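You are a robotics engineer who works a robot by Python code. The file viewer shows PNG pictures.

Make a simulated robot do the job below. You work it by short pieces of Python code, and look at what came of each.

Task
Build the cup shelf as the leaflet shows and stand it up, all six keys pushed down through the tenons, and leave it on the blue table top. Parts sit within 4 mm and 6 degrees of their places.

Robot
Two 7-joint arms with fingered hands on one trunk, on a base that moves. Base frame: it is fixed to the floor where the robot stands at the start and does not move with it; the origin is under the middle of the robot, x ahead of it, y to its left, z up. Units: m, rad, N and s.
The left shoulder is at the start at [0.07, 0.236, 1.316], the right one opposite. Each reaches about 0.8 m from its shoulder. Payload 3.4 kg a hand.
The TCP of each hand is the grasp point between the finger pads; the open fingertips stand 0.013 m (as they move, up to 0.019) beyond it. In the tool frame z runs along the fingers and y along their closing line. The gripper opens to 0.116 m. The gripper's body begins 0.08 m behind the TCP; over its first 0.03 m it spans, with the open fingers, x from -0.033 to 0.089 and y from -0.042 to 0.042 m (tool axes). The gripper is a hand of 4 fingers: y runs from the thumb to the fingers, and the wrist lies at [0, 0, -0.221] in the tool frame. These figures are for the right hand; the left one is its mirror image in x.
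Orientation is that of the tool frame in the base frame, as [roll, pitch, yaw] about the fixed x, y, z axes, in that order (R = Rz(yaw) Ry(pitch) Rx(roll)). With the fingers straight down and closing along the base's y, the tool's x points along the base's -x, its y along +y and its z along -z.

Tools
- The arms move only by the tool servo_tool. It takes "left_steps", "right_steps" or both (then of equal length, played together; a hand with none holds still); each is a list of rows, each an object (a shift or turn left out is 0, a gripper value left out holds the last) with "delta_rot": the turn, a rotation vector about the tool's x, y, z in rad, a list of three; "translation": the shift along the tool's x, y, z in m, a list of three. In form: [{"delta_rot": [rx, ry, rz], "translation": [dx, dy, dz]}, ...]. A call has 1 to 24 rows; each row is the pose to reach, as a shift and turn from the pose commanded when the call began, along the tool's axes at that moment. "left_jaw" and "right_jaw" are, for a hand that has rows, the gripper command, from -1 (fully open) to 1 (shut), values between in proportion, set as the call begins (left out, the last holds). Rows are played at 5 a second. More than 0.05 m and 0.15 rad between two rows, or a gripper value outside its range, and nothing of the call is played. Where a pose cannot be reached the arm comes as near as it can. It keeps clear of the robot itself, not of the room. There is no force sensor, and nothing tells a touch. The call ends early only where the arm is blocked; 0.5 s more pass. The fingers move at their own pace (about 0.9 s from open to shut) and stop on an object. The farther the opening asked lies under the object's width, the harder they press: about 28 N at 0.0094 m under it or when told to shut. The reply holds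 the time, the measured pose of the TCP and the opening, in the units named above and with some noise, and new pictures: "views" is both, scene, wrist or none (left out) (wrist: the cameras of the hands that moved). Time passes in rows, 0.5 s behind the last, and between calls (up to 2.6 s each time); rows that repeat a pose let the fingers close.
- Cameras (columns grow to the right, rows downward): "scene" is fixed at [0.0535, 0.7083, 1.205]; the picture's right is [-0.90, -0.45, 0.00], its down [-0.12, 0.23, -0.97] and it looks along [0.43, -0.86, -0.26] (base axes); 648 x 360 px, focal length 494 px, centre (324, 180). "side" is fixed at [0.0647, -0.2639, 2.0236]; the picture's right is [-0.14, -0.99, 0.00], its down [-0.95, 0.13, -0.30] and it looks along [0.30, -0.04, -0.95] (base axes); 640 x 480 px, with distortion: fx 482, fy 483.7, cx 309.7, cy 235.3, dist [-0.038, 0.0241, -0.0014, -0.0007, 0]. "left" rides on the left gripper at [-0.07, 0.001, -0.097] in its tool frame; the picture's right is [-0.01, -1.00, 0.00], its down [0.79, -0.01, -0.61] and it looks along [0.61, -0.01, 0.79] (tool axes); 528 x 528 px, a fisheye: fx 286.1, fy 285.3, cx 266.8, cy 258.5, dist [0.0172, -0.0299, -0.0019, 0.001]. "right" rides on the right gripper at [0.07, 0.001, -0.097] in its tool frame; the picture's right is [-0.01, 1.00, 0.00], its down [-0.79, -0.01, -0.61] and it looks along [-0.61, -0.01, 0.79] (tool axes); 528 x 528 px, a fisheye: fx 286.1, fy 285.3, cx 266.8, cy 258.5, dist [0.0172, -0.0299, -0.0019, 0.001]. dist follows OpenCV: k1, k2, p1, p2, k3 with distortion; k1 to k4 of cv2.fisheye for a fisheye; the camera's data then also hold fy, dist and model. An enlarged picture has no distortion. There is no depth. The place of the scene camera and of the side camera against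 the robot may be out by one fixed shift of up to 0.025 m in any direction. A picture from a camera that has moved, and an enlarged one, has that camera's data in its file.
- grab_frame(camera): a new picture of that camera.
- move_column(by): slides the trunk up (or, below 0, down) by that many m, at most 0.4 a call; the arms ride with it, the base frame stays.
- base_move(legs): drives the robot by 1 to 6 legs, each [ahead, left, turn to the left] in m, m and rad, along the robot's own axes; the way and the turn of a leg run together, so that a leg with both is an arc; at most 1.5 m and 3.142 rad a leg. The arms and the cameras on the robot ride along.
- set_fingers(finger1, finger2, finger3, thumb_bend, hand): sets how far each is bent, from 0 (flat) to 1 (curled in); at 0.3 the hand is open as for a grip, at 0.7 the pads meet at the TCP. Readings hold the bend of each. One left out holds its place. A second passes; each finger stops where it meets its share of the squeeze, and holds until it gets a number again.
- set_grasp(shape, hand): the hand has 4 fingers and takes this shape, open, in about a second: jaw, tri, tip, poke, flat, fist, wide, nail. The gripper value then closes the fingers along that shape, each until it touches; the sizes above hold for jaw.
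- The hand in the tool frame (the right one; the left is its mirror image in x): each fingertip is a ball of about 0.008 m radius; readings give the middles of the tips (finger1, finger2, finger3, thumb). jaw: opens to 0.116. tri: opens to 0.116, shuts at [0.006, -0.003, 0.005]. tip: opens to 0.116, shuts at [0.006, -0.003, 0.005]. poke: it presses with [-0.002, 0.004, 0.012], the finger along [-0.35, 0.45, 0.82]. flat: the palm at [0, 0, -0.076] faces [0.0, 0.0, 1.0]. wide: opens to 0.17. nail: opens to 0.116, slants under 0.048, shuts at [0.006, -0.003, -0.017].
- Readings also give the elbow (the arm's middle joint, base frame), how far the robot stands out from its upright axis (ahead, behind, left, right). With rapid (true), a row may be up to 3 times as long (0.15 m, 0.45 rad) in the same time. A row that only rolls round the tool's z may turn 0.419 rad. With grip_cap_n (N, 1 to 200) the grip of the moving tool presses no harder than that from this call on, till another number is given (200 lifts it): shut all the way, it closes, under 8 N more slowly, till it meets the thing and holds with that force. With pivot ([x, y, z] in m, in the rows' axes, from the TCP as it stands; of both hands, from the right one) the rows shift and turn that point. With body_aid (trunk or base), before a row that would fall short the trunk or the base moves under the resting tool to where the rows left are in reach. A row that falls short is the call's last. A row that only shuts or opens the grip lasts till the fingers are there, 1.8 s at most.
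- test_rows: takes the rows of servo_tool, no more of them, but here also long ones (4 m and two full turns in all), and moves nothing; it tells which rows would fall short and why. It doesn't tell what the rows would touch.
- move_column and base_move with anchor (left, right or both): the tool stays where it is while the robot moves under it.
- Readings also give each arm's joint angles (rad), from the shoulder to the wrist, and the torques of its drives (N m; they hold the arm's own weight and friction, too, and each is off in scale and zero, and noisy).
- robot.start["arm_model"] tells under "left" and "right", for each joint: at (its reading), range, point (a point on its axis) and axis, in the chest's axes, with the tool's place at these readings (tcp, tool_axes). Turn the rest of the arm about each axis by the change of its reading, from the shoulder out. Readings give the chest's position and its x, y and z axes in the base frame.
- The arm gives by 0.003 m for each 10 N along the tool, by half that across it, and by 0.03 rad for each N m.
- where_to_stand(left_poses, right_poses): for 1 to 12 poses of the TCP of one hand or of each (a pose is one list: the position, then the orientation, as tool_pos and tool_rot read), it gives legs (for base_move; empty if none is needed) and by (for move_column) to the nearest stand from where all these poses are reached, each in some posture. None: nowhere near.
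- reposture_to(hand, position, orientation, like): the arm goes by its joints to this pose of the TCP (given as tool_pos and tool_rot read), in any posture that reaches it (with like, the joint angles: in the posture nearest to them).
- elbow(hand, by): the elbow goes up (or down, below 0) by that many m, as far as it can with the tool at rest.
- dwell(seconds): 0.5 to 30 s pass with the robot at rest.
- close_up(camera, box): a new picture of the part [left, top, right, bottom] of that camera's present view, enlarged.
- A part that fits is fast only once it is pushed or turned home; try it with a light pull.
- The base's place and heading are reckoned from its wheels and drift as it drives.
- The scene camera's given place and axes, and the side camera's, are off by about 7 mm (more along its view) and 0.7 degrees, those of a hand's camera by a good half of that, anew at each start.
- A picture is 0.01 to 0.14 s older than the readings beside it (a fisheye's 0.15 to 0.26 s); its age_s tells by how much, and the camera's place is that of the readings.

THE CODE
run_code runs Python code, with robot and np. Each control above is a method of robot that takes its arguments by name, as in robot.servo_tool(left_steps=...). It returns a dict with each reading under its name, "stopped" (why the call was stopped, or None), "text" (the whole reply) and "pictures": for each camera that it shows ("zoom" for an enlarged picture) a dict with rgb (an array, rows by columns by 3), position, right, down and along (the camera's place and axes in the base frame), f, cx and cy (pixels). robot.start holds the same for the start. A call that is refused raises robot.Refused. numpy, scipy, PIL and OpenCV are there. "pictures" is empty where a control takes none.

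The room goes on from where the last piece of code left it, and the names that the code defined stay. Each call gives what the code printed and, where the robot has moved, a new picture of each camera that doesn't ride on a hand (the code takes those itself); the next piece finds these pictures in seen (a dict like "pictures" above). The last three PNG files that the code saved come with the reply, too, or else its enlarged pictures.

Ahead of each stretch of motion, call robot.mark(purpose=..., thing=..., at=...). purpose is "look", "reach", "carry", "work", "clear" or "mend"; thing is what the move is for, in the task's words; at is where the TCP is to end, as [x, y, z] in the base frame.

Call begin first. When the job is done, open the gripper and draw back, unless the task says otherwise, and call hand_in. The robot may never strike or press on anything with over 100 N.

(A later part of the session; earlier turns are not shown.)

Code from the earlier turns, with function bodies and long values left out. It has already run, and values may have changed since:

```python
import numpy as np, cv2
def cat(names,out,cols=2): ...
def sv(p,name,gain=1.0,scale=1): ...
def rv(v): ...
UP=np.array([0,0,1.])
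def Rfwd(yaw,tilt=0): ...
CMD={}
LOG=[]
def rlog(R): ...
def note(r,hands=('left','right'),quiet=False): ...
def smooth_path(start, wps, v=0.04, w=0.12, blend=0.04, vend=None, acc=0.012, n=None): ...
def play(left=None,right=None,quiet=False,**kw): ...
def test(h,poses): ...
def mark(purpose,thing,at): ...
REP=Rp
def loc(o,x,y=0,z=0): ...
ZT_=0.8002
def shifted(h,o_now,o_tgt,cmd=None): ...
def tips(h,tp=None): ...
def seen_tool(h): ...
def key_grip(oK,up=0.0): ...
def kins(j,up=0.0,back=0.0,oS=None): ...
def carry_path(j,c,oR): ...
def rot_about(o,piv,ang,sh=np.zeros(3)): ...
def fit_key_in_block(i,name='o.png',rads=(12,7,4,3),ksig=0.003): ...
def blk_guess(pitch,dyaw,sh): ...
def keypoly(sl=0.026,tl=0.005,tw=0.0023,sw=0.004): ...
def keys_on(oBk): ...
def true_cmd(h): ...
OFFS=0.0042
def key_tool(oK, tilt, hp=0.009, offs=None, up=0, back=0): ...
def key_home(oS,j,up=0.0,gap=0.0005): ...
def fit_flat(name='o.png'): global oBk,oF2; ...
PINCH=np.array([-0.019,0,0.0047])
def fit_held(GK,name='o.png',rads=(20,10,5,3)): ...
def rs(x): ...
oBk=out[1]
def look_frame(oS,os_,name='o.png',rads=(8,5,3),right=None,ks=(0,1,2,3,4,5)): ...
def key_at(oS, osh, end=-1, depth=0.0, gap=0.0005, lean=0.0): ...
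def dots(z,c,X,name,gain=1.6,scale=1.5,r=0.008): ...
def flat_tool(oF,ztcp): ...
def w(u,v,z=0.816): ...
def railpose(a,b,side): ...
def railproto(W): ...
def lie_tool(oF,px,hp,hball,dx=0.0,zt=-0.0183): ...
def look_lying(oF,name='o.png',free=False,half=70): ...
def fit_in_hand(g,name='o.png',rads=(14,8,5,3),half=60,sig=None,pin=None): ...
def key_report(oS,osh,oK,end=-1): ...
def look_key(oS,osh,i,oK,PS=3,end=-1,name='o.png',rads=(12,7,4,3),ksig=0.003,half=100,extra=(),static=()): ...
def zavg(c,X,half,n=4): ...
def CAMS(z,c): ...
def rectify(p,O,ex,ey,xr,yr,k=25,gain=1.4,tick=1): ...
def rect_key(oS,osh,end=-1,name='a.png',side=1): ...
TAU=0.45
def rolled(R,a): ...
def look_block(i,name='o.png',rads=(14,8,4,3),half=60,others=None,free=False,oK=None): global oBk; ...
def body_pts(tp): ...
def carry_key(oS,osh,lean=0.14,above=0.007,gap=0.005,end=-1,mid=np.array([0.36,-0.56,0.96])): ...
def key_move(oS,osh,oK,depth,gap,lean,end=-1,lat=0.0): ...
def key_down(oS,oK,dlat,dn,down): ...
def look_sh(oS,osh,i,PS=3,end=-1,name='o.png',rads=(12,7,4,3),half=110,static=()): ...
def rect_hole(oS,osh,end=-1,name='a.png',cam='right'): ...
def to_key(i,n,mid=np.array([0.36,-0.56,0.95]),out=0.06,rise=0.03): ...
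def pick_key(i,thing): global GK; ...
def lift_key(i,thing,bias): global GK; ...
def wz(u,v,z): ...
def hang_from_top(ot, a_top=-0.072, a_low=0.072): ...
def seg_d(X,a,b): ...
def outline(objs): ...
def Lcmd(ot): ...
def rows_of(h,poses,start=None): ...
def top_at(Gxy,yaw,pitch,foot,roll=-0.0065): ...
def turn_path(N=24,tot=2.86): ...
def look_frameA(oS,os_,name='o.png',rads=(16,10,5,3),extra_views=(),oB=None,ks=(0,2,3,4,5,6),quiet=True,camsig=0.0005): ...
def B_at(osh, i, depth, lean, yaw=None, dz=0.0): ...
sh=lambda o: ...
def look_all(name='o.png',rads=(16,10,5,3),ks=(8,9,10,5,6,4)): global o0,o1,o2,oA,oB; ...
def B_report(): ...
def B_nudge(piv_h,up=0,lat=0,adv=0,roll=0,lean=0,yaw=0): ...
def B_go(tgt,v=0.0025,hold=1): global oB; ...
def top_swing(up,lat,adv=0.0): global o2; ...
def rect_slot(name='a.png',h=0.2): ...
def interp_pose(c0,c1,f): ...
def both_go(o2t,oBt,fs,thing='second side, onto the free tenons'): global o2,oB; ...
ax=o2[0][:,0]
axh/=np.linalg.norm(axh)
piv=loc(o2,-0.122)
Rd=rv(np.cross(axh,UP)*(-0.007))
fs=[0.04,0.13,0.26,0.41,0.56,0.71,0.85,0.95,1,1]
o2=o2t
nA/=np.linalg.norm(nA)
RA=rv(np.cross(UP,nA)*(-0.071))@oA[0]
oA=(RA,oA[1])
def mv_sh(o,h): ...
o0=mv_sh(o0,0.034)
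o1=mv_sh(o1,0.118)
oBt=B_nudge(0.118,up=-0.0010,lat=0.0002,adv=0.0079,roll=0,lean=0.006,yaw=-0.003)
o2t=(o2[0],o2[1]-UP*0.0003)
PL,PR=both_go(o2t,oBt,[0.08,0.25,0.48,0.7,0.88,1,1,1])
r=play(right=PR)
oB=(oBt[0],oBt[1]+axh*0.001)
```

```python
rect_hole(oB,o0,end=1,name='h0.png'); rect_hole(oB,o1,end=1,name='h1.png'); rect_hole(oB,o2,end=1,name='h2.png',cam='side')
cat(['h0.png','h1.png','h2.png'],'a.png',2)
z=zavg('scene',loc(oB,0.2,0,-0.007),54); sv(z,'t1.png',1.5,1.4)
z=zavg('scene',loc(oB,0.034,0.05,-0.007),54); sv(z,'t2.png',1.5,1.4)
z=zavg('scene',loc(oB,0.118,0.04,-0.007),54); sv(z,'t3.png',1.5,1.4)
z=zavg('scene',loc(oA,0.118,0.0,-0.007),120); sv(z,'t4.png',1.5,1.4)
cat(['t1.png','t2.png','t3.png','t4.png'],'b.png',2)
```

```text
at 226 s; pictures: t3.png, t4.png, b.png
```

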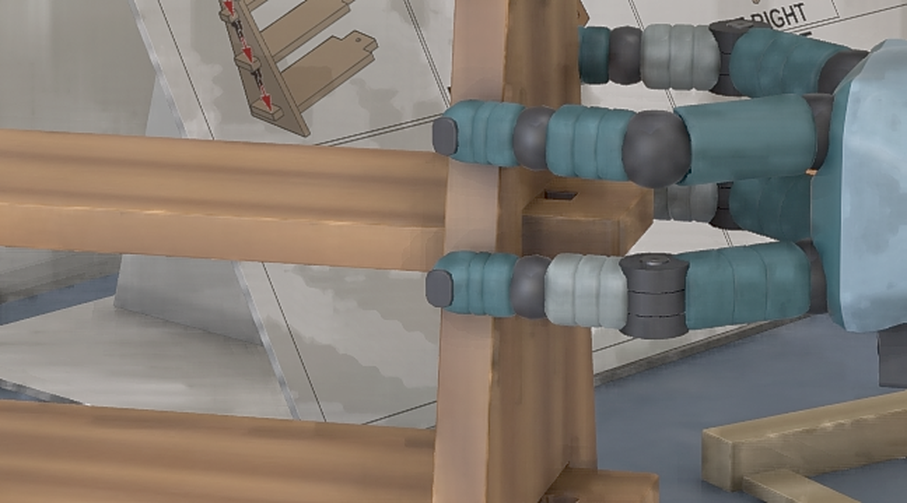

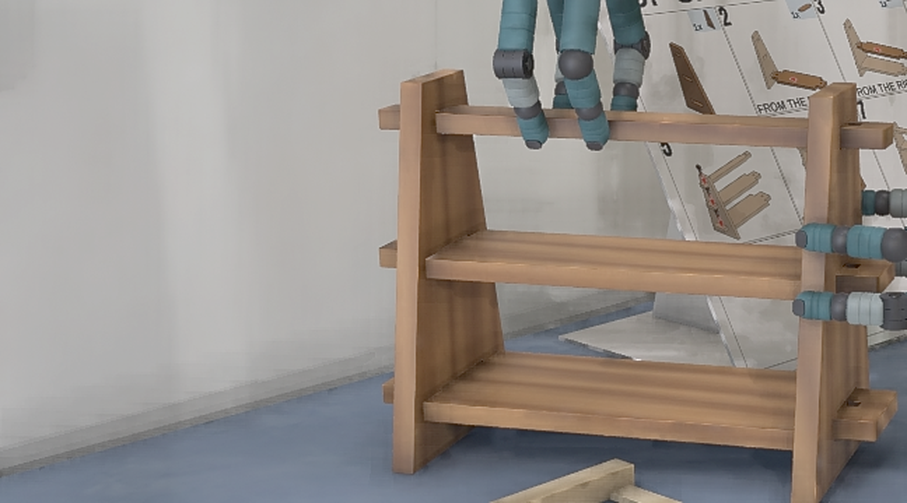

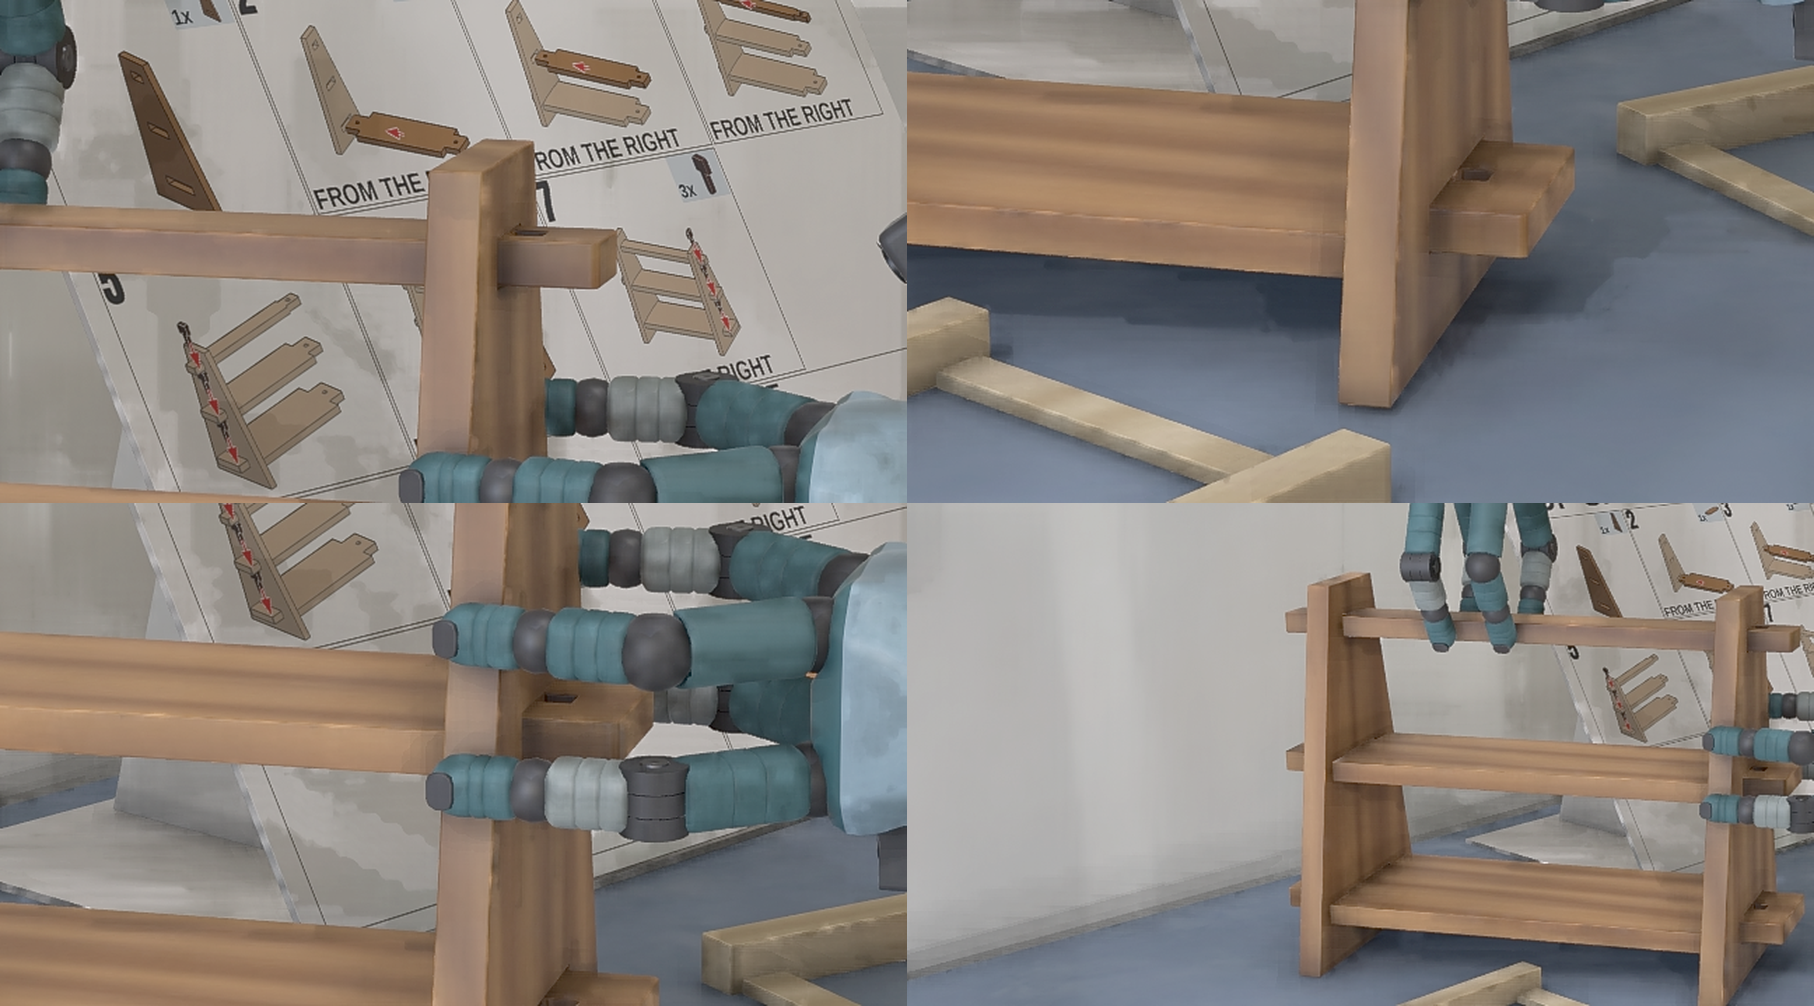

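```python
from PIL import Image
Image.open('a.png').save('a2.png')
```

```text
at 226 s; pictures: none, as the robot has not moved
```

```python
import os; print(os.getcwd())
rect_hole(oB,o0,end=1,name='h0.png'); rect_hole(oB,o1,end=1,name='h1.png'); rect_hole(oB,o2,end=1,name='h2.png',cam='side')
```

```text
/workdir/runs/start0
at 226 s; pictures: h0.png, h1.png, h2.png
```

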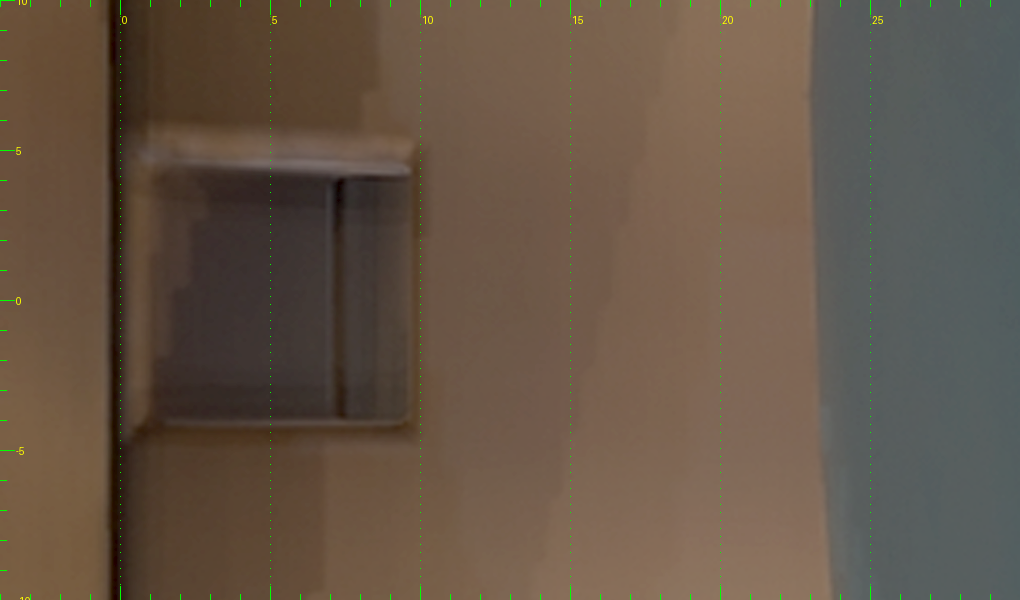

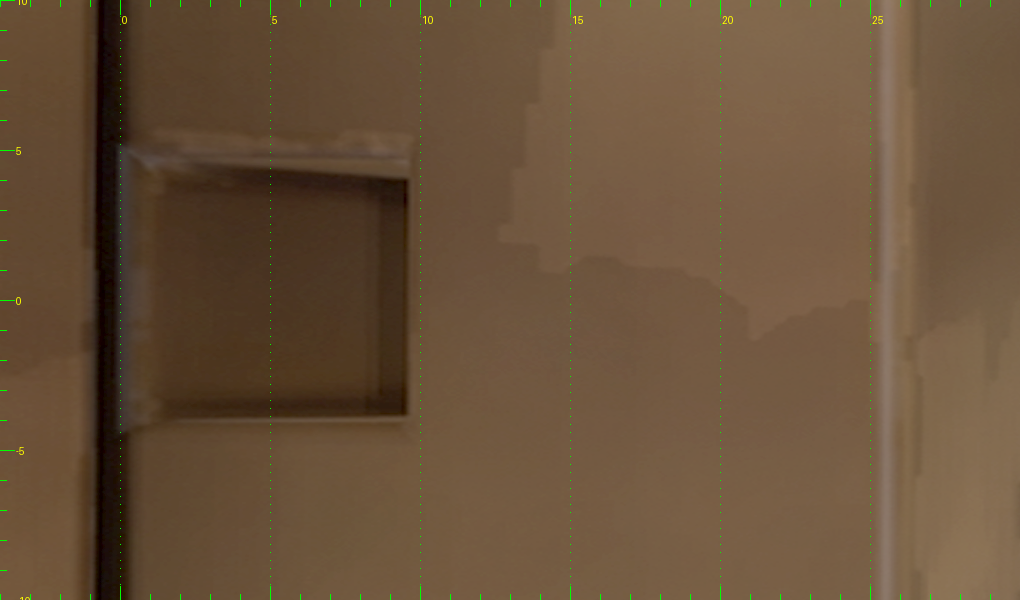

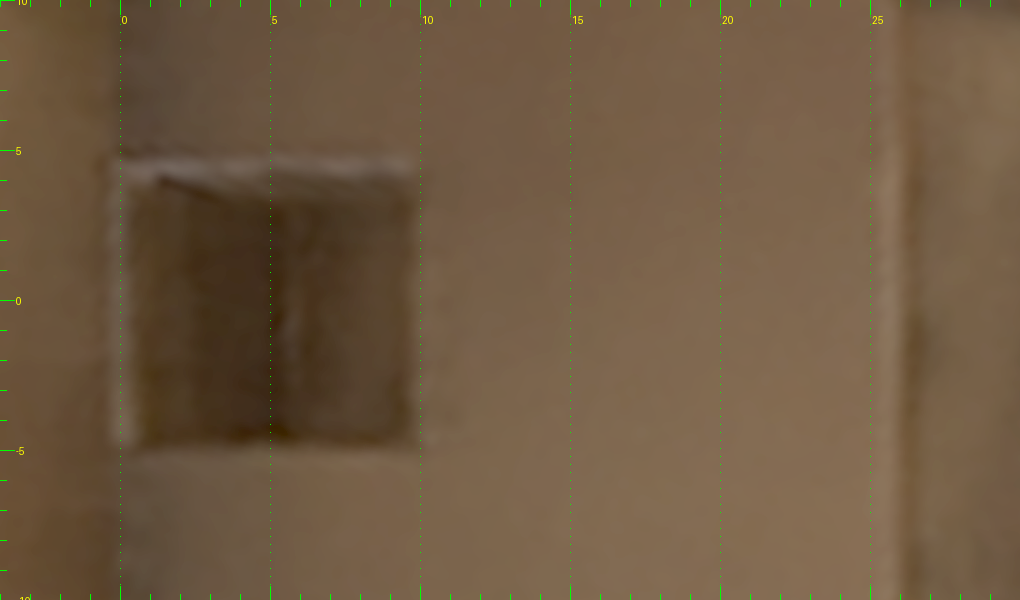

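```python
print(PINCH,TAU,OFFS)
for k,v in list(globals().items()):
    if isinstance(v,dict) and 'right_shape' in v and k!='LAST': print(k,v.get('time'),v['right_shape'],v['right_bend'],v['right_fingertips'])
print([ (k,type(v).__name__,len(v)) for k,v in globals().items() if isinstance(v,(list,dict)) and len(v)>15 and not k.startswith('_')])
print(np.round(oBk[1],4),[np.round(REP[5+i][1],4) for i in (3,4,5)])
z=zavg('side',loc(oBk,0),70); sv(z,'a.png',1.4,1.5)
import glob; print(len(glob.glob('/workdir/runs/start0/*')), sorted(glob.glob('/workdir/runs/start0/*'))[:60])
```

```text
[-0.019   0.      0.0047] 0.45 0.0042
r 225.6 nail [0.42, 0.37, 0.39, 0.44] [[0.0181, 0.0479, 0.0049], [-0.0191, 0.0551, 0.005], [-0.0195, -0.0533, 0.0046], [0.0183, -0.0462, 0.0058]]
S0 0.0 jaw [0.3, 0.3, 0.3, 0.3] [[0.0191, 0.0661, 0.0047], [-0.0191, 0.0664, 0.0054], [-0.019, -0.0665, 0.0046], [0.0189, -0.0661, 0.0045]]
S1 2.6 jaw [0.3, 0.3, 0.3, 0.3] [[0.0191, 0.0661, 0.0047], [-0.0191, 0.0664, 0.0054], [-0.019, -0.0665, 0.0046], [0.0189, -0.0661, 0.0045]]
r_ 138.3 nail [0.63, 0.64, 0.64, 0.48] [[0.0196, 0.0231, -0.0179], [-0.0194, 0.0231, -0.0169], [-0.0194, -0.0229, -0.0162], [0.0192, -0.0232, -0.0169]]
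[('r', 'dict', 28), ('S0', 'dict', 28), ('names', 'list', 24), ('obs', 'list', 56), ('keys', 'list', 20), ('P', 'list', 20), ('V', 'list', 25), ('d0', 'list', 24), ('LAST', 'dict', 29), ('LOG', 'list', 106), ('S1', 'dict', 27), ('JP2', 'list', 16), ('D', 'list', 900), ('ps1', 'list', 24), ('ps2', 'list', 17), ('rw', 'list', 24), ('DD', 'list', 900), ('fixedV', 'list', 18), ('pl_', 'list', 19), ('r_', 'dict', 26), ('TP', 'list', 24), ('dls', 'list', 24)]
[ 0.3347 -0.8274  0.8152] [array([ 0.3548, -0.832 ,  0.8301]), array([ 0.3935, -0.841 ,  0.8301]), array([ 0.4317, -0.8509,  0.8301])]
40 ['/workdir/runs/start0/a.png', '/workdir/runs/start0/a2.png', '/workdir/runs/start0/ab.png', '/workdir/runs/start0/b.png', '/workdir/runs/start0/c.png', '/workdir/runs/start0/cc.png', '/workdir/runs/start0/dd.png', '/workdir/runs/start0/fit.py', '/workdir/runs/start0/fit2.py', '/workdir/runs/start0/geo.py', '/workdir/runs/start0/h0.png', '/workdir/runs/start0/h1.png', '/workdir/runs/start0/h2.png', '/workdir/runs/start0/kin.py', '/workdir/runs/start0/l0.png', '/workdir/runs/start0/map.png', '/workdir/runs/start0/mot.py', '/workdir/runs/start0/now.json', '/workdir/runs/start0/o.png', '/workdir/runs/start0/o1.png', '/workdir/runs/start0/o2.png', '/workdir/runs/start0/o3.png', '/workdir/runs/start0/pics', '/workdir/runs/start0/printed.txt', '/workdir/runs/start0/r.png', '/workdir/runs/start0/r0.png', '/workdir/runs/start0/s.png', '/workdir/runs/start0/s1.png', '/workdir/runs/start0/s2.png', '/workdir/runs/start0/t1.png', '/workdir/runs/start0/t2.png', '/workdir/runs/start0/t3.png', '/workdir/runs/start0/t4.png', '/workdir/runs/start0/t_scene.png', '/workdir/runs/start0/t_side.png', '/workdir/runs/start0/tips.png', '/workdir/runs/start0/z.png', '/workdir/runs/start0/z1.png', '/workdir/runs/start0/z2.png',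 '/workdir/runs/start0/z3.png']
at 226 s; pictures: a.png
```

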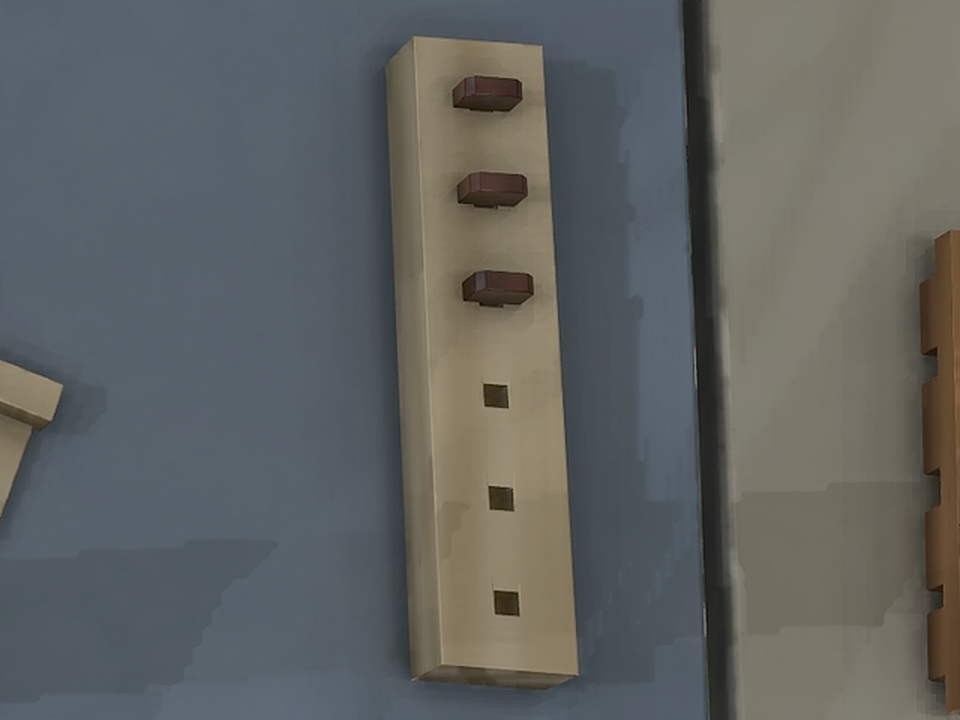

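```python
print(type(LOG[-1]), LOG[-1] if not isinstance(LOG[-1],dict) else list(LOG[-1].keys()))
for e in LOG[40:]:
    if isinstance(e,dict): print(e.get('time'),e.get('right_shape'),e.get('right_bend'),e.get('right_fingertips')[1:3] if e.get('right_fingertips') else None, np.round(e.get('right_tool_pos'),3))
```

```text
<class 'tuple'> ({'stopped': None, 'time': 225.6, 'left_tool_pos': [0.6773, -0.1825, 1.0028], 'left_tool_rot': [-3.124, 0.027, 0.218], 'left_opening': 0.029, 'left_shape': 'jaw', 'left_bend': [0.6, 0.6, 0.61, 0.6], 'left_fingertips': [[-0.0193, 0.0217, 0.0045], [0.0197, 0.0223, 0.0038], [0.0193, -0.0206, 0.0042], [-0.0183, -0.0204, 0.0036]], 'left_joint angles': [1.719, 0.74, -1.56, 1.133, -1.504, 1.742, 2.693], 'left_joint torques': [15.88, -1.7, 6.7, -0.16, 0.39, 0.41, 0.04], 'left_elbow': [0.4699, 0.0309, 1.1829], 'right_tool_pos': [0.5222, -0.2149, 0.9332], 'right_tool_rot': [-1.751, -1.569, -1.177], 'right_opening': 0.0846, 'right_shape': 'nail', 'right_bend': [0.42, 0.37, 0.39, 0.44], 'right_fingertips': [[0.0181, 0.0479, 0.0049], [-0.0191, 0.0551, 0.005], [-0.0195, -0.0533, 0.0046], [0.0183, -0.0462, 0.0058]], 'right_joint angles': [0.253, -0.002, -1.091, 1.707, -0.838, -0.48, 2.588], 'right_joint torques': [8.11, -7.7, 2.02, 7.65, -0.53, 0.83, 0.12], 'right_elbow': [0.0563, -0.4351, 0.887], "right joints allow a turn about the tool's z of": [0.698, -5.585], 'trunk travel left (down, up)': [-0.655, 0.285], 'robot x, y, heading': [0.0255, -0.1774, -0.508], 'stands out': [0.636, 0.263, 0.461, 0.298], 'chest position': [0.0282, -0.1782, 1.1477], 'chest axes': [[0.8763, -0.4817, -0.0032], [0.4817, 0.8763, -0.0015], [0.0035, -0.0002, 1.0]]}, {'left': (array([ 0.677 , -0.1824,  1.0011]), array([[ 0.9761,  0.2155, -0.0268],
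       [ 0.2158, -0.9764,  0.0084],
       [-0.0244, -0.014 , -0.9996]])), 'right': (array([ 0.5228, -0.2144,  0.9326]), array([[ 0.002 ,  0.2122,  0.9772],
       [-0.0084, -0.9772,  0.2122],
       [ 1.    , -0.0087, -0.0001]]))})
at 226 s; pictures: none, as the robot has not moved
```

```python
for e,_ in LOG[45:]:
    print(e.get('time'),e.get('right_shape'),e.get('right_bend'),e.get('right_fingertips')[1:3], np.round(e.get('right_tool_pos'),3))
```

```text
94.2 jaw [0.59, 0.59, 0.59, 0.59] [[-0.0189, 0.0232, 0.0045], [-0.0188, -0.0238, 0.0048]] [ 0.284 -0.807  0.853]
95.4 jaw [0.59, 0.59, 0.59, 0.59] [[-0.0189, 0.0232, 0.0045], [-0.019, -0.0242, 0.0054]] [ 0.284 -0.808  0.845]
97.3 jaw [0.72, 0.61, 0.67, 0.73] [[-0.0186, 0.0208, 0.0035], [-0.0188, -0.0116, 0.0042]] [ 0.286 -0.807  0.844]
105.1 jaw [0.72, 0.63, 0.72, 0.73] [[-0.0188, 0.019, 0.0037], [-0.0193, -0.0048, 0.0026]] [ 0.281 -0.806  0.869]
111.0 jaw [0.71, 0.71, 0.72, 0.7] [[-0.0189, 0.0068, 0.0042], [-0.0185, -0.0041, 0.005]] [ 0.507 -0.242  1.067]
111.9 nail [0.34, 0.34, 0.34, 0.3] [[-0.0189, 0.0618, 0.007], [-0.0192, -0.0596, 0.0068]] [ 0.508 -0.243  1.067]
116.6 nail [0.69, 0.68, 0.68, 0.48] [[-0.0188, 0.0182, -0.0188], [-0.019, -0.0188, -0.019]] [ 0.408 -0.47   0.829]
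118.6 nail [0.67, 0.66, 0.67, 0.48] [[-0.0191, 0.0201, -0.0181], [-0.0179, -0.0199, -0.0169]] [ 0.419 -0.431  0.794]
119.1 nail [0.67, 0.67, 0.67, 0.48] [[-0.0191, 0.0201, -0.0181], [-0.0188, -0.0205, -0.0177]] [ 0.42  -0.431  0.792]
120.3 nail [0.71, 0.69, 0.69, 0.48] [[-0.0188, 0.0178, -0.017], [-0.0192, -0.017, -0.0174]] [ 0.419 -0.432  0.792]
122.9 nail [0.7, 0.69, 0.69, 0.48] [[-0.0189, 0.0162, -0.0182], [-0.0192, -0.017, -0.0174]] [ 0.474 -0.451  0.813]
123.5 nail [0.7, 0.69, 0.69, 0.48] [[-0.0184, 0.0165, -0.0177], [-0.0192, -0.017, -0.0174]] [ 0.472 -0.45   0.813]
125.8 nail [0.64, 0.64, 0.63, 0.48] [[-0.0193, 0.0228, -0.0177], [-0.0189, -0.023, -0.0172]] [ 0.452 -0.485  0.804]
127.0 nail [0.7, 0.76, 0.75, 0.48] [[-0.0189, 0.0086, -0.0221], [-0.019, -0.0103, -0.0215]] [ 0.45  -0.488  0.804]
127.9 nail [0.69, 0.71, 0.71, 0.48] [[-0.0194, 0.0148, -0.0182], [-0.0188, -0.0156, -0.0184]] [ 0.45  -0.488  0.804]
129.1 nail [0.69, 0.71, 0.71, 0.48] [[-0.0194, 0.0148, -0.0182], [-0.0188, -0.0156, -0.0184]] [ 0.451 -0.486  0.824]
134.2 nail [0.69, 0.71, 0.71, 0.48] [[-0.0194, 0.0148, -0.0182], [-0.0188, -0.0156, -0.0184]] [ 0.528 -0.252  1.069]
135.3 nail [0.69, 0.71, 0.71, 0.48] [[-0.0194, 0.0148, -0.0182], [-0.0188, -0.0156, -0.0184]] [ 0.532 -0.251  1.062]
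136.7 nail [0.69, 0.71, 0.71, 0.48] [[-0.0194, 0.0148, -0.0182], [-0.0188, -0.0156, -0.0184]] [ 0.534 -0.251  1.051]
138.3 nail [0.63, 0.64, 0.64, 0.48] [[-0.0194, 0.0231, -0.0169], [-0.0194, -0.0229, -0.0162]] [ 0.533 -0.25   1.054]
144.6 nail [0.63, 0.64, 0.64, 0.48] [[-0.0194, 0.0231, -0.0169], [-0.0194, -0.0229, -0.0162]] [ 0.234 -0.805  0.895]
145.9 fingers [0.49, 0.68, 0.68, 0.4] [[-0.0194, 0.0159, -0.0033], [-0.0186, -0.0151, -0.0047]] [ 0.234 -0.805  0.895]
148.4 fingers [0.12, 0.56, 0.56, 0.0] [[-0.0186, 0.0283, 0.005], [-0.0192, -0.0288, 0.0044]] [ 0.27  -0.812  0.871]
149.7 fingers [0.01, 0.56, 0.56, 0.0] [[-0.0186, 0.0283, 0.005], [-0.0192, -0.0288, 0.0044]] [ 0.279 -0.814  0.859]
151.0 fingers [0.01, 0.64, 0.64, 0.0] [[-0.0186, 0.0167, 0.004], [-0.0195, -0.0162, 0.0054]] [ 0.278 -0.815  0.859]
152.9 fingers [0.01, 0.64, 0.64, 0.0] [[-0.019, 0.016, 0.0039], [-0.0192, -0.0174, 0.0048]] [ 0.278 -0.815  0.891]
158.1 fingers [0.01, 0.64, 0.64, 0.0] [[-0.019, 0.016, 0.0039], [-0.0192, -0.0174, 0.0048]] [ 0.51  -0.258  0.984]
159.1 fingers [0.01, 0.64, 0.64, 0.0] [[-0.019, 0.016, 0.0039], [-0.0192, -0.0174, 0.0048]] [ 0.514 -0.257  0.981]
160.3 fingers [0.01, 0.65, 0.64, 0.0] [[-0.019, 0.016, 0.0039], [-0.0192, -0.0174, 0.0048]] [ 0.514 -0.256  0.974]
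161.5 fingers [0.01, 0.43, 0.44, 0.0] [[-0.0201, 0.0469, 0.0047], [-0.019, -0.0448, 0.0053]] [ 0.514 -0.256  0.972]
164.1 fingers [0.01, 0.44, 0.44, 0.0] [[-0.0193, 0.0458, 0.0054], [-0.019, -0.0448, 0.0053]] [ 0.506 -0.256  0.857]
164.8 fingers [0.01, 0.44, 0.44, 0.0] [[-0.0193, 0.0458, 0.0054], [-0.019, -0.0448, 0.0053]] [ 0.507 -0.256  0.856]
165.9 fingers [0.01, 0.51, 0.51, 0.0] [[-0.0198, 0.0352, 0.0045], [-0.0186, -0.0363, 0.005]] [ 0.506 -0.257  0.856]
166.8 fingers [0.01, 0.51, 0.51, 0.0] [[-0.019, 0.0365, 0.0056], [-0.0187, -0.0345, 0.0054]] [ 0.505 -0.257  0.857]
167.7 fingers [0.01, 0.46, 0.46, 0.0] [[-0.0185, 0.0421, 0.0056], [-0.0193, -0.0434, 0.0051]] [ 0.504 -0.257  0.856]
173.8 fingers [0.0, 0.47, 0.47, 0.0] [[-0.0185, 0.0421, 0.0056], [-0.0188, -0.0422, 0.0049]] [ 0.308 -0.823  0.872]
175.9 fingers [0.0, 0.47, 0.47, 0.0] [[-0.0185, 0.0421, 0.0056], [-0.0188, -0.0422, 0.0049]] [ 0.315 -0.822  0.86 ]
177.3 fingers [0.0, 0.64, 0.63, 0.0] [[-0.0185, 0.0156, 0.0061], [-0.0192, -0.0189, 0.0063]] [ 0.314 -0.823  0.86 ]
178.4 fingers [0.0, 0.63, 0.64, 0.0] [[-0.0189, 0.0169, 0.0058], [-0.018, -0.0156, 0.005]] [ 0.316 -0.822  0.861]
179.4 fingers [0.0, 0.59, 0.59, 0.0] [[-0.0189, 0.0235, 0.0052], [-0.0184, -0.0246, 0.0052]] [ 0.316 -0.822  0.862]
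180.0 fingers [0.0, 0.59, 0.59, 0.0] [[-0.0189, 0.0235, 0.0052], [-0.0186, -0.0231, 0.0037]] [ 0.317 -0.821  0.86 ]
180.5 fingers [0.0, 0.59, 0.59, 0.0] [[-0.0189, 0.0235, 0.0052], [-0.0186, -0.0231, 0.0037]] [ 0.316 -0.822  0.86 ]
181.6 fingers [0.0, 0.64, 0.64, 0.0] [[-0.0197, 0.0168, 0.0065], [-0.019, -0.0173, 0.0054]] [ 0.316 -0.822  0.86 ]
183.6 fingers [0.0, 0.64, 0.64, 0.0] [[-0.0197, 0.0168, 0.0065], [-0.0187, -0.0172, 0.0051]] [ 0.314 -0.823  0.891]
189.9 fingers [0.0, 0.64, 0.64, 0.0] [[-0.0197, 0.0168, 0.0065], [-0.0189, -0.0162, 0.0053]] [ 0.503 -0.259  0.901]
190.9 fingers [0.0, 0.64, 0.64, 0.0] [[-0.0197, 0.0168, 0.0065], [-0.0189, -0.0162, 0.0053]] [ 0.508 -0.256  0.895]
192.2 fingers [0.0, 0.64, 0.64, 0.0] [[-0.0197, 0.0168, 0.0065], [-0.0189, -0.0162, 0.0053]] [ 0.508 -0.256  0.889]
193.1 fingers [0.0, 0.56, 0.56, 0.0] [[-0.0189, 0.0279, 0.0047], [-0.0187, -0.0288, 0.0041]] [ 0.508 -0.256  0.889]
197.7 nail [0.3, 0.3, 0.3, 0.27] [[-0.0187, 0.0668, 0.0049], [-0.0197, -0.0654, 0.0051]] [ 0.35  -0.564  0.876]
203.1 nail [0.3, 0.3, 0.3, 0.27] [[-0.0187, 0.0668, 0.0049], [-0.0197, -0.0654, 0.0051]] [ 0.351 -0.562  0.828]
205.6 nail [0.42, 0.37, 0.38, 0.43] [[-0.0187, 0.0565, 0.0044], [-0.0194, -0.0536, 0.0048]] [ 0.352 -0.562  0.828]
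211.3 nail [0.42, 0.37, 0.38, 0.43] [[-0.0189, 0.0552, 0.0061], [-0.0186, -0.0534, 0.006]] [ 0.472 -0.226  0.934]
212.6 nail [0.42, 0.37, 0.38, 0.43] [[-0.0189, 0.0552, 0.0061], [-0.0186, -0.0534, 0.006]] [ 0.48  -0.224  0.936]
213.4 nail [0.42, 0.37, 0.38, 0.43] [[-0.0191, 0.0551, 0.005], [-0.0186, -0.0534, 0.006]] [ 0.479 -0.224  0.935]
214.5 nail [0.42, 0.37, 0.38, 0.43] [[-0.0191, 0.0551, 0.005], [-0.0186, -0.0534, 0.006]] [ 0.487 -0.224  0.935]
215.9 nail [0.42, 0.37, 0.38, 0.43] [[-0.0191, 0.0551, 0.005], [-0.0195, -0.0533, 0.0046]] [ 0.497 -0.221  0.935]
219.0 nail [0.42, 0.37, 0.38, 0.43] [[-0.0191, 0.0551, 0.005], [-0.0195, -0.0533, 0.0046]] [ 0.496 -0.22   0.936]
220.0 nail [0.42, 0.37, 0.38, 0.43] [[-0.0191, 0.0551, 0.005], [-0.0195, -0.0533, 0.0046]] [ 0.496 -0.22   0.936]
221.6 nail [0.42, 0.37, 0.38, 0.43] [[-0.0191, 0.0551, 0.005], [-0.0195, -0.0533, 0.0046]] [ 0.501 -0.219  0.934]
223.9 nail [0.42, 0.37, 0.39, 0.44] [[-0.0191, 0.0551, 0.005], [-0.0195, -0.0533, 0.0046]] [ 0.516 -0.217  0.934]
225.6 nail [0.42, 0.37, 0.39, 0.44] [[-0.0191, 0.0551, 0.005], [-0.0195, -0.0533, 0.0046]] [ 0.522 -0.215  0.933]
at 226 s; pictures: none, as the robot has not moved
```

```python
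nB=np.r_[oB[0][:2,2],0]; nB/=np.linalg.norm(nB)
P,t1=to_key(3,nB,out=0.075,rise=0.012)
c0=CMD['right']; P=[c0,c0]+P
print(len(P),np.round(t1[0],4))
T0=np.array([[0.019,0.066,0.005],[-0.019,0.066,0.005],[-0.019,-0.066,0.005],[0.019,-0.066,0.005]])
for p,R in P[:14]:
    X=((p+T0@R.T)-oB[1])@oB[0]
    print(np.round(p,3),np.round(X[2]*1000),np.round(X[1]*1000))
rr=test('right',P[:24]); 
if len(P)>24: rr=test('right',P[::2]+[P[-1]])
```

```text
24 [ 0.3475 -0.8297  0.8713]
[ 0.523 -0.214  0.933] [113.  67.  -1.] [113. -65.  -1.]
[ 0.523 -0.214  0.933] [113.  67.  -1.] [113. -65.  -1.]
[ 0.51  -0.217  0.935] [115.  67.  12.] [115. -65.  12.]
[ 0.485 -0.223  0.939] [120.  67.  38.] [119. -65.  38.]
[ 0.452 -0.242  0.944] [125.  55.  73.] [124. -77.  75.]
[ 0.436 -0.282  0.945] [127.  20.  97.] [ 125. -112.  102.]
[ 0.424 -0.324  0.946] [128. -18. 115.] [ 126. -150.  124.]
[ 0.413 -0.365  0.947] [129. -57. 134.] [ 126. -188.  147.]
[ 0.402 -0.407  0.947] [130. -95. 153.] [ 127. -226.  170.]
[ 0.39  -0.449  0.948] [ 131. -134.  171.] [ 127. -264.  192.]
[ 0.379 -0.49   0.948] [ 131. -172.  190.] [ 128. -302.  215.]
[ 0.369 -0.533  0.947] [ 130. -212.  207.] [ 127. -340.  236.]
[ 0.36  -0.575  0.944] [ 127. -251.  223.] [ 124. -379.  257.]
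[ 0.353 -0.617  0.939] [ 122. -291.  238.] [ 120. -418.  276.]
right hand would fall short: row 20 (row 20: the arm can't take that pose from this posture; short by 0.019 m and 0.017 rad; another posture of the arm reaches the last pose; with body_aid the robot looks for a place from which the rows are in reach)
right fingertips at the last pose, as now bent (base frame): [[0.35, -0.88, 0.886], [0.332, -0.883, 0.852], [0.356, -0.777, 0.852], [0.37, -0.788, 0.886]]
at 226 s; pictures: scene, side
```

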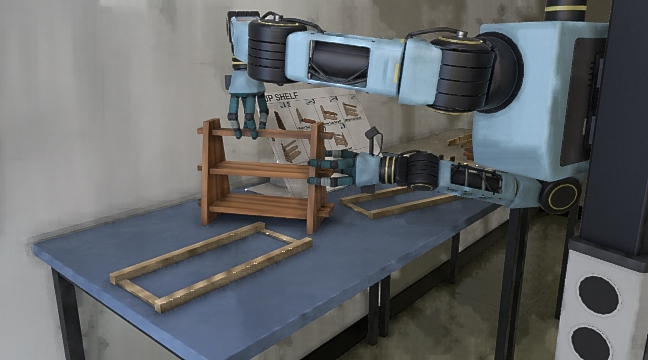

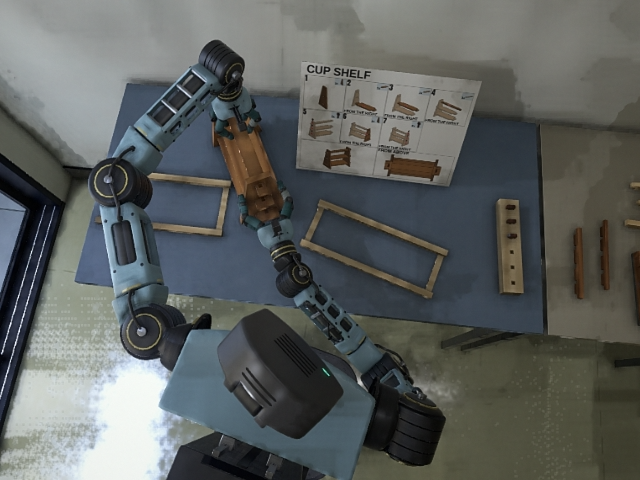

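```python
import io, contextlib
def tq(h,P):
    with contextlib.redirect_stdout(io.StringIO()):
        r=test(h,P)
    return r['text'].split('\n')[0]
def to_key2(i,n,mid,out,rise,ft,fy,pre=2,f0=0.0,v=0.047):
    oK=REP[5+i]
    t1=key_tool(oK,TAU,hp=0.010,offs=0.0022,up=0.012,back=0.008); t1=(t1[0]+np.array([-0.0013,0.001,0.0]),t1[1]); c0=CMD['right']
    z0=c0[1][:,2]; z1=t1[1][:,2]; y0=np.arctan2(z0[1],z0[0]); y1=np.arctan2(z1[1],z1[0]); ta0=-np.arcsin(z0[2]); ta1=-np.arcsin(z1[2])
    wps=[(c0[0]+n*out+UP*rise,Rfwd(y0,ta0+(ta1-ta0)*f0) if f0 else c0[1]),(np.array(mid),Rfwd(y0+(y1-y0)*fy,ta0+(ta1-ta0)*ft)),(t1[0]-oK[0][:,2]*0.025+UP*0.035+oK[0][:,0]*0.01,t1[1]),t1]
    return [c0]*pre+smooth_path(c0,wps,v=v,w=0.13,blend=[0.04,0.1,0.035],vend=0.3,acc=0.014),t1
for mid,ft,fy in [((0.36,-0.56,0.95),1.0,0.55),((0.38,-0.54,0.96),1.0,0.8),((0.38,-0.54,0.96),1.2,0.55),((0.38,-0.54,0.96),1.0,0.3),((0.38,-0.54,0.96),0.55,0.9),((0.40,-0.56,0.96),1.3,0.9)]:
    P,t1=to_key2(3,nB,mid,0.075,0.012,ft,fy)
    print(mid,ft,fy,len(P),tq('right',P[-24:])[:150])
```

```text
(0.36, -0.56, 0.95) 1.0 0.55 23 every row is in reach
(0.38, -0.54, 0.96) 1.0 0.8 23 every row is in reach
(0.38, -0.54, 0.96) 1.2 0.55 23 every row is in reach
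(0.38, -0.54, 0.96) 1.0 0.3 23 every row is in reach
(0.38, -0.54, 0.96) 0.55 0.9 23 right hand would fall short: row 20 (row 20: the arm can't take that pose from this posture; short by 0.016 m and 0.0 rad; another posture of the arm 
(0.4, -0.56, 0.96) 1.3 0.9 23 every row is in reach
at 226 s; pictures: scene, side
```

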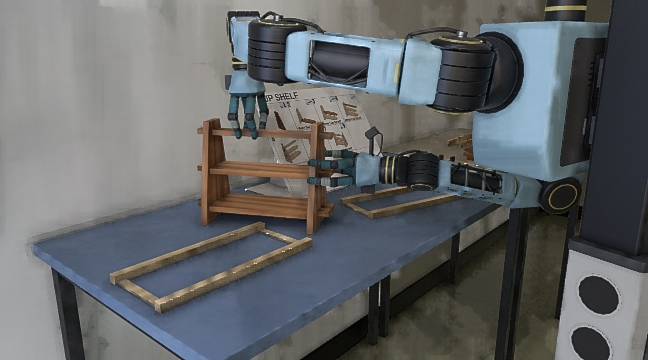

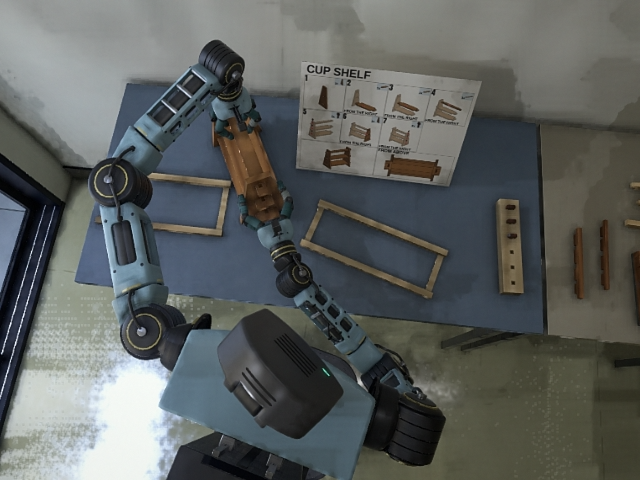

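```python
P,t1=to_key2(3,nB,(0.38,-0.54,0.96),0.075,0.012,1.0,0.55)
P=P+[P[-1]]
s=tq('right',P); print(len(P),s)
assert 'every' in s
mark('reach','fourth key',t1[0])
r=play(right=P,right_jaw=-1)
if r['stopped'] is None:
    r=robot.set_fingers(finger1=0,finger2=0.565,finger3=0.565,thumb_bend=0,hand='right'); note(r,('right',)); print(r['right_bend'],r['right_fingertips'])
    oK,tps=look_block(3)
```

```text
24 every row is in reach
t=232.6 right p=[ 0.3476 -0.8305  0.8728] open=0.1158 err_mm=[ 0.1 -0.8  1.5] err_mrad=[ 4.  1. -4.] q= [ 0.32  1.32 -0.67  1.59  1.97 -0.15  0.88]
t=233.9 right p=[ 0.3476 -0.8304  0.8726] open=0.1698 err_mm=[ 0.1 -0.7  1.3] err_mrad=[ 3. -3. -4.] q= [ 0.32  1.32 -0.67  1.59  1.97 -0.15  0.88]
[0.0, 0.5, 0.49, 0.0] [[0.0196, 0.0934, -0.0128], [-0.019, 0.0366, 0.008], [-0.0194, -0.038, 0.0078], [0.0178, -0.0919, -0.0107]]
fit [380 0.17][225 0.65][379 0.14][416 0.33] inl 0.95
cams {'right': [0.1, 0.0, -0.4], 'side': [-0.1, -0.1, 0.0], 'scene': [0.1, -0.0, -0.1]}
block moved [ 0.1  0.  -0. ] key moved [-0.   0.1  0.1] yaw -0.229
tips in key frame [[-37.0, 20.5, -6.8], [37.6, 20.3, -7.8]] seen-cmd [ 1.3 -1.2  0. ] [ 1.9  0.8 -2.6]
at 234 s; pictures: scene, side, o.png
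```

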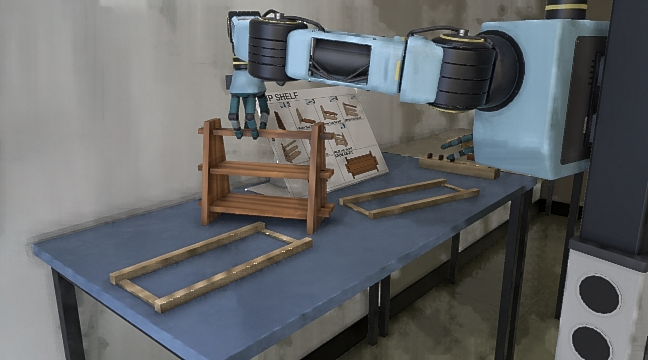

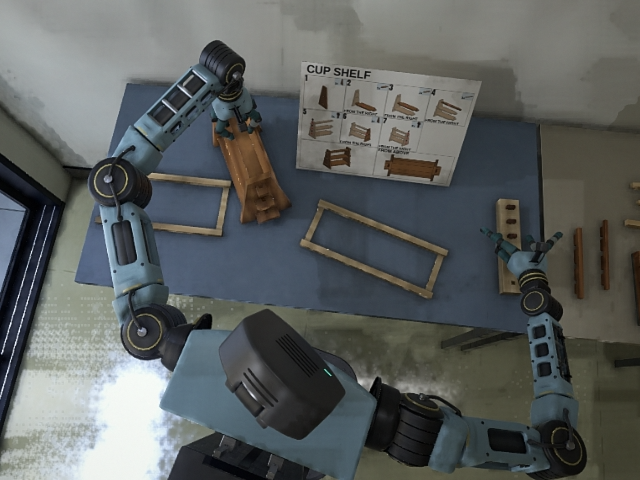

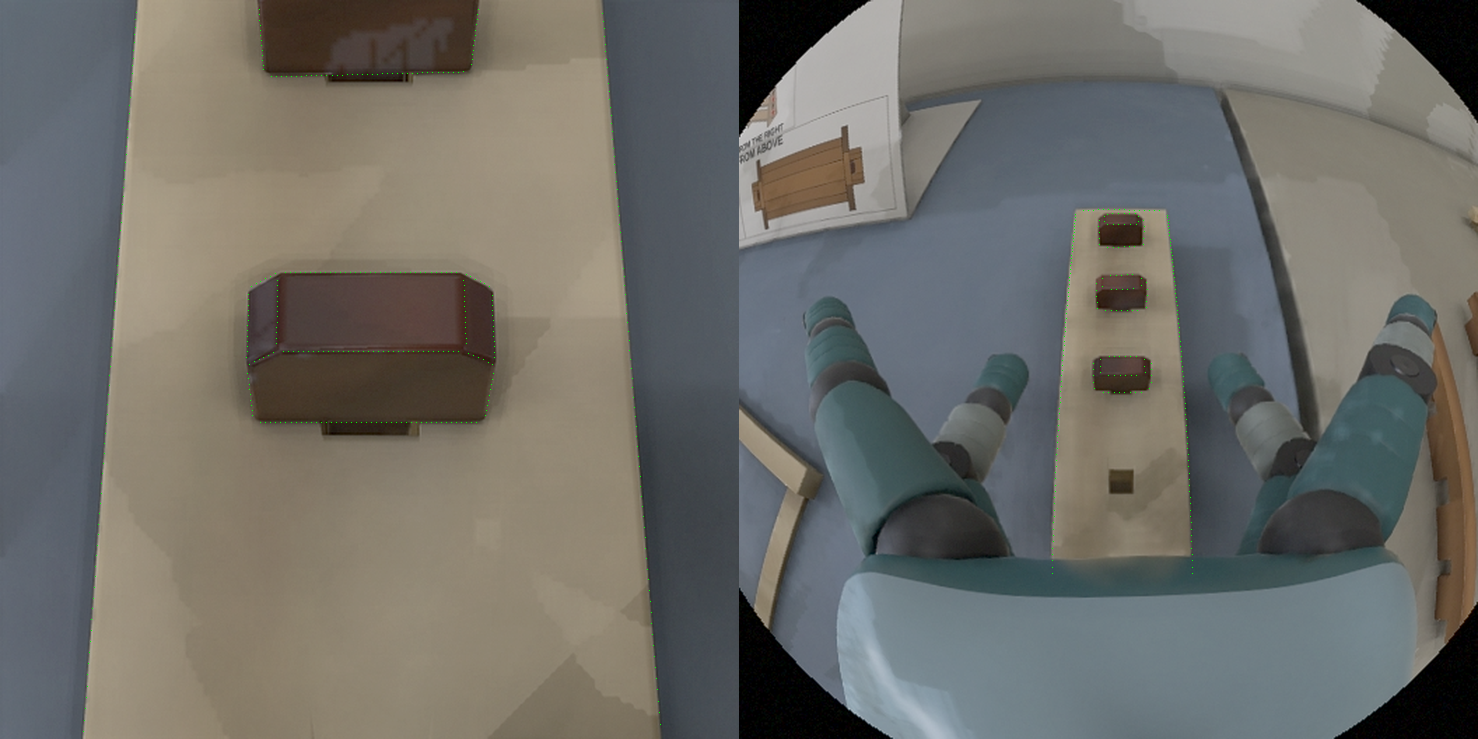

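```python
ok=pick_key(3,'fourth key'); print(ok)
```

```text
t=235.6 right p=[ 0.3545 -0.8315  0.8595] open=0.1699 err_mm=[-0.4 -0.5  0.2] err_mrad=[ 2.  2. -1.] q= [ 0.34  1.27 -0.7   1.54  1.93 -0.14  0.88]
fit [334 0.26][213 0.66][359 0.14][386 0.32] inl 0.93
cams {'right': [1.1, 0.3, 0.1], 'side': [-0.2, -0.0, 0.0], 'scene': [-0.0, -0.0, -0.1]}
block moved [-0.  0.  0.] key moved [-0.  0.  0.] yaw -0.226
tips in key frame [[-28.1, 10.2, -2.8], [29.3, 10.2, -3.2]] seen-cmd [ 0.4 -1.   0.2] [ 2.1  2.1 -0.9]
pinch error mm [-0.04  0.15 -1.24]
t=236.2 right p=[ 0.355  -0.8324  0.86  ] open=0.1699 err_mm=[-1.1 -1.1  0.9] err_mrad=[ 1.  2. -1.] q= [ 0.35  1.26 -0.7   1.54  1.93 -0.15  0.88]
fit [336 0.27][213 0.65][361 0.14][387 0.32] inl 0.93
cams {'right': [0.2, -0.9, 0.0], 'side': [-0.1, 0.1, -0.0], 'scene': [0.1, 0.0, -0.1]}
block moved [0.  0.2 0. ] key moved [-0.   0.2 -0. ] yaw -0.231
tips in key frame [[-28.6, 10.6, -2.3], [28.8, 10.7, -3.0]] seen-cmd [-0.6 -1.1  0.8] [ 3.   1.5 -0.5]
pinch error mm [-0.49  0.64 -0.91]
t=237.5 right p=[ 0.3548 -0.8323  0.86  ] open=0.1699 err_mm=[-1.3 -1.   0.9] err_mrad=[ 2.  2. -0.] q= [ 0.35  1.26 -0.7   1.54  1.93 -0.15  0.88]
[[-0.0188, 0.0169, 0.0049], [-0.0191, -0.0171, 0.0053]]
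fit [209 0.30][190 0.66][345 0.14][398 0.32] inl 0.94
cams {'right': [0.9, -1.1, 0.1], 'side': [-0.1, 0.1, -0.1], 'scene': [0.0, -0.0, -0.1]}
block moved [-0.1  0.1  0. ] key moved [0.5 0.2 0.1] yaw -0.242
tips in key frame [[-17.7, 10.8, -2.5], [16.3, 10.4, -2.8]] seen-cmd [-0.1 -1.2  1. ] [ 3.2  1.5 -0.5]
True
at 238 s; pictures: scene, side, a.png
```

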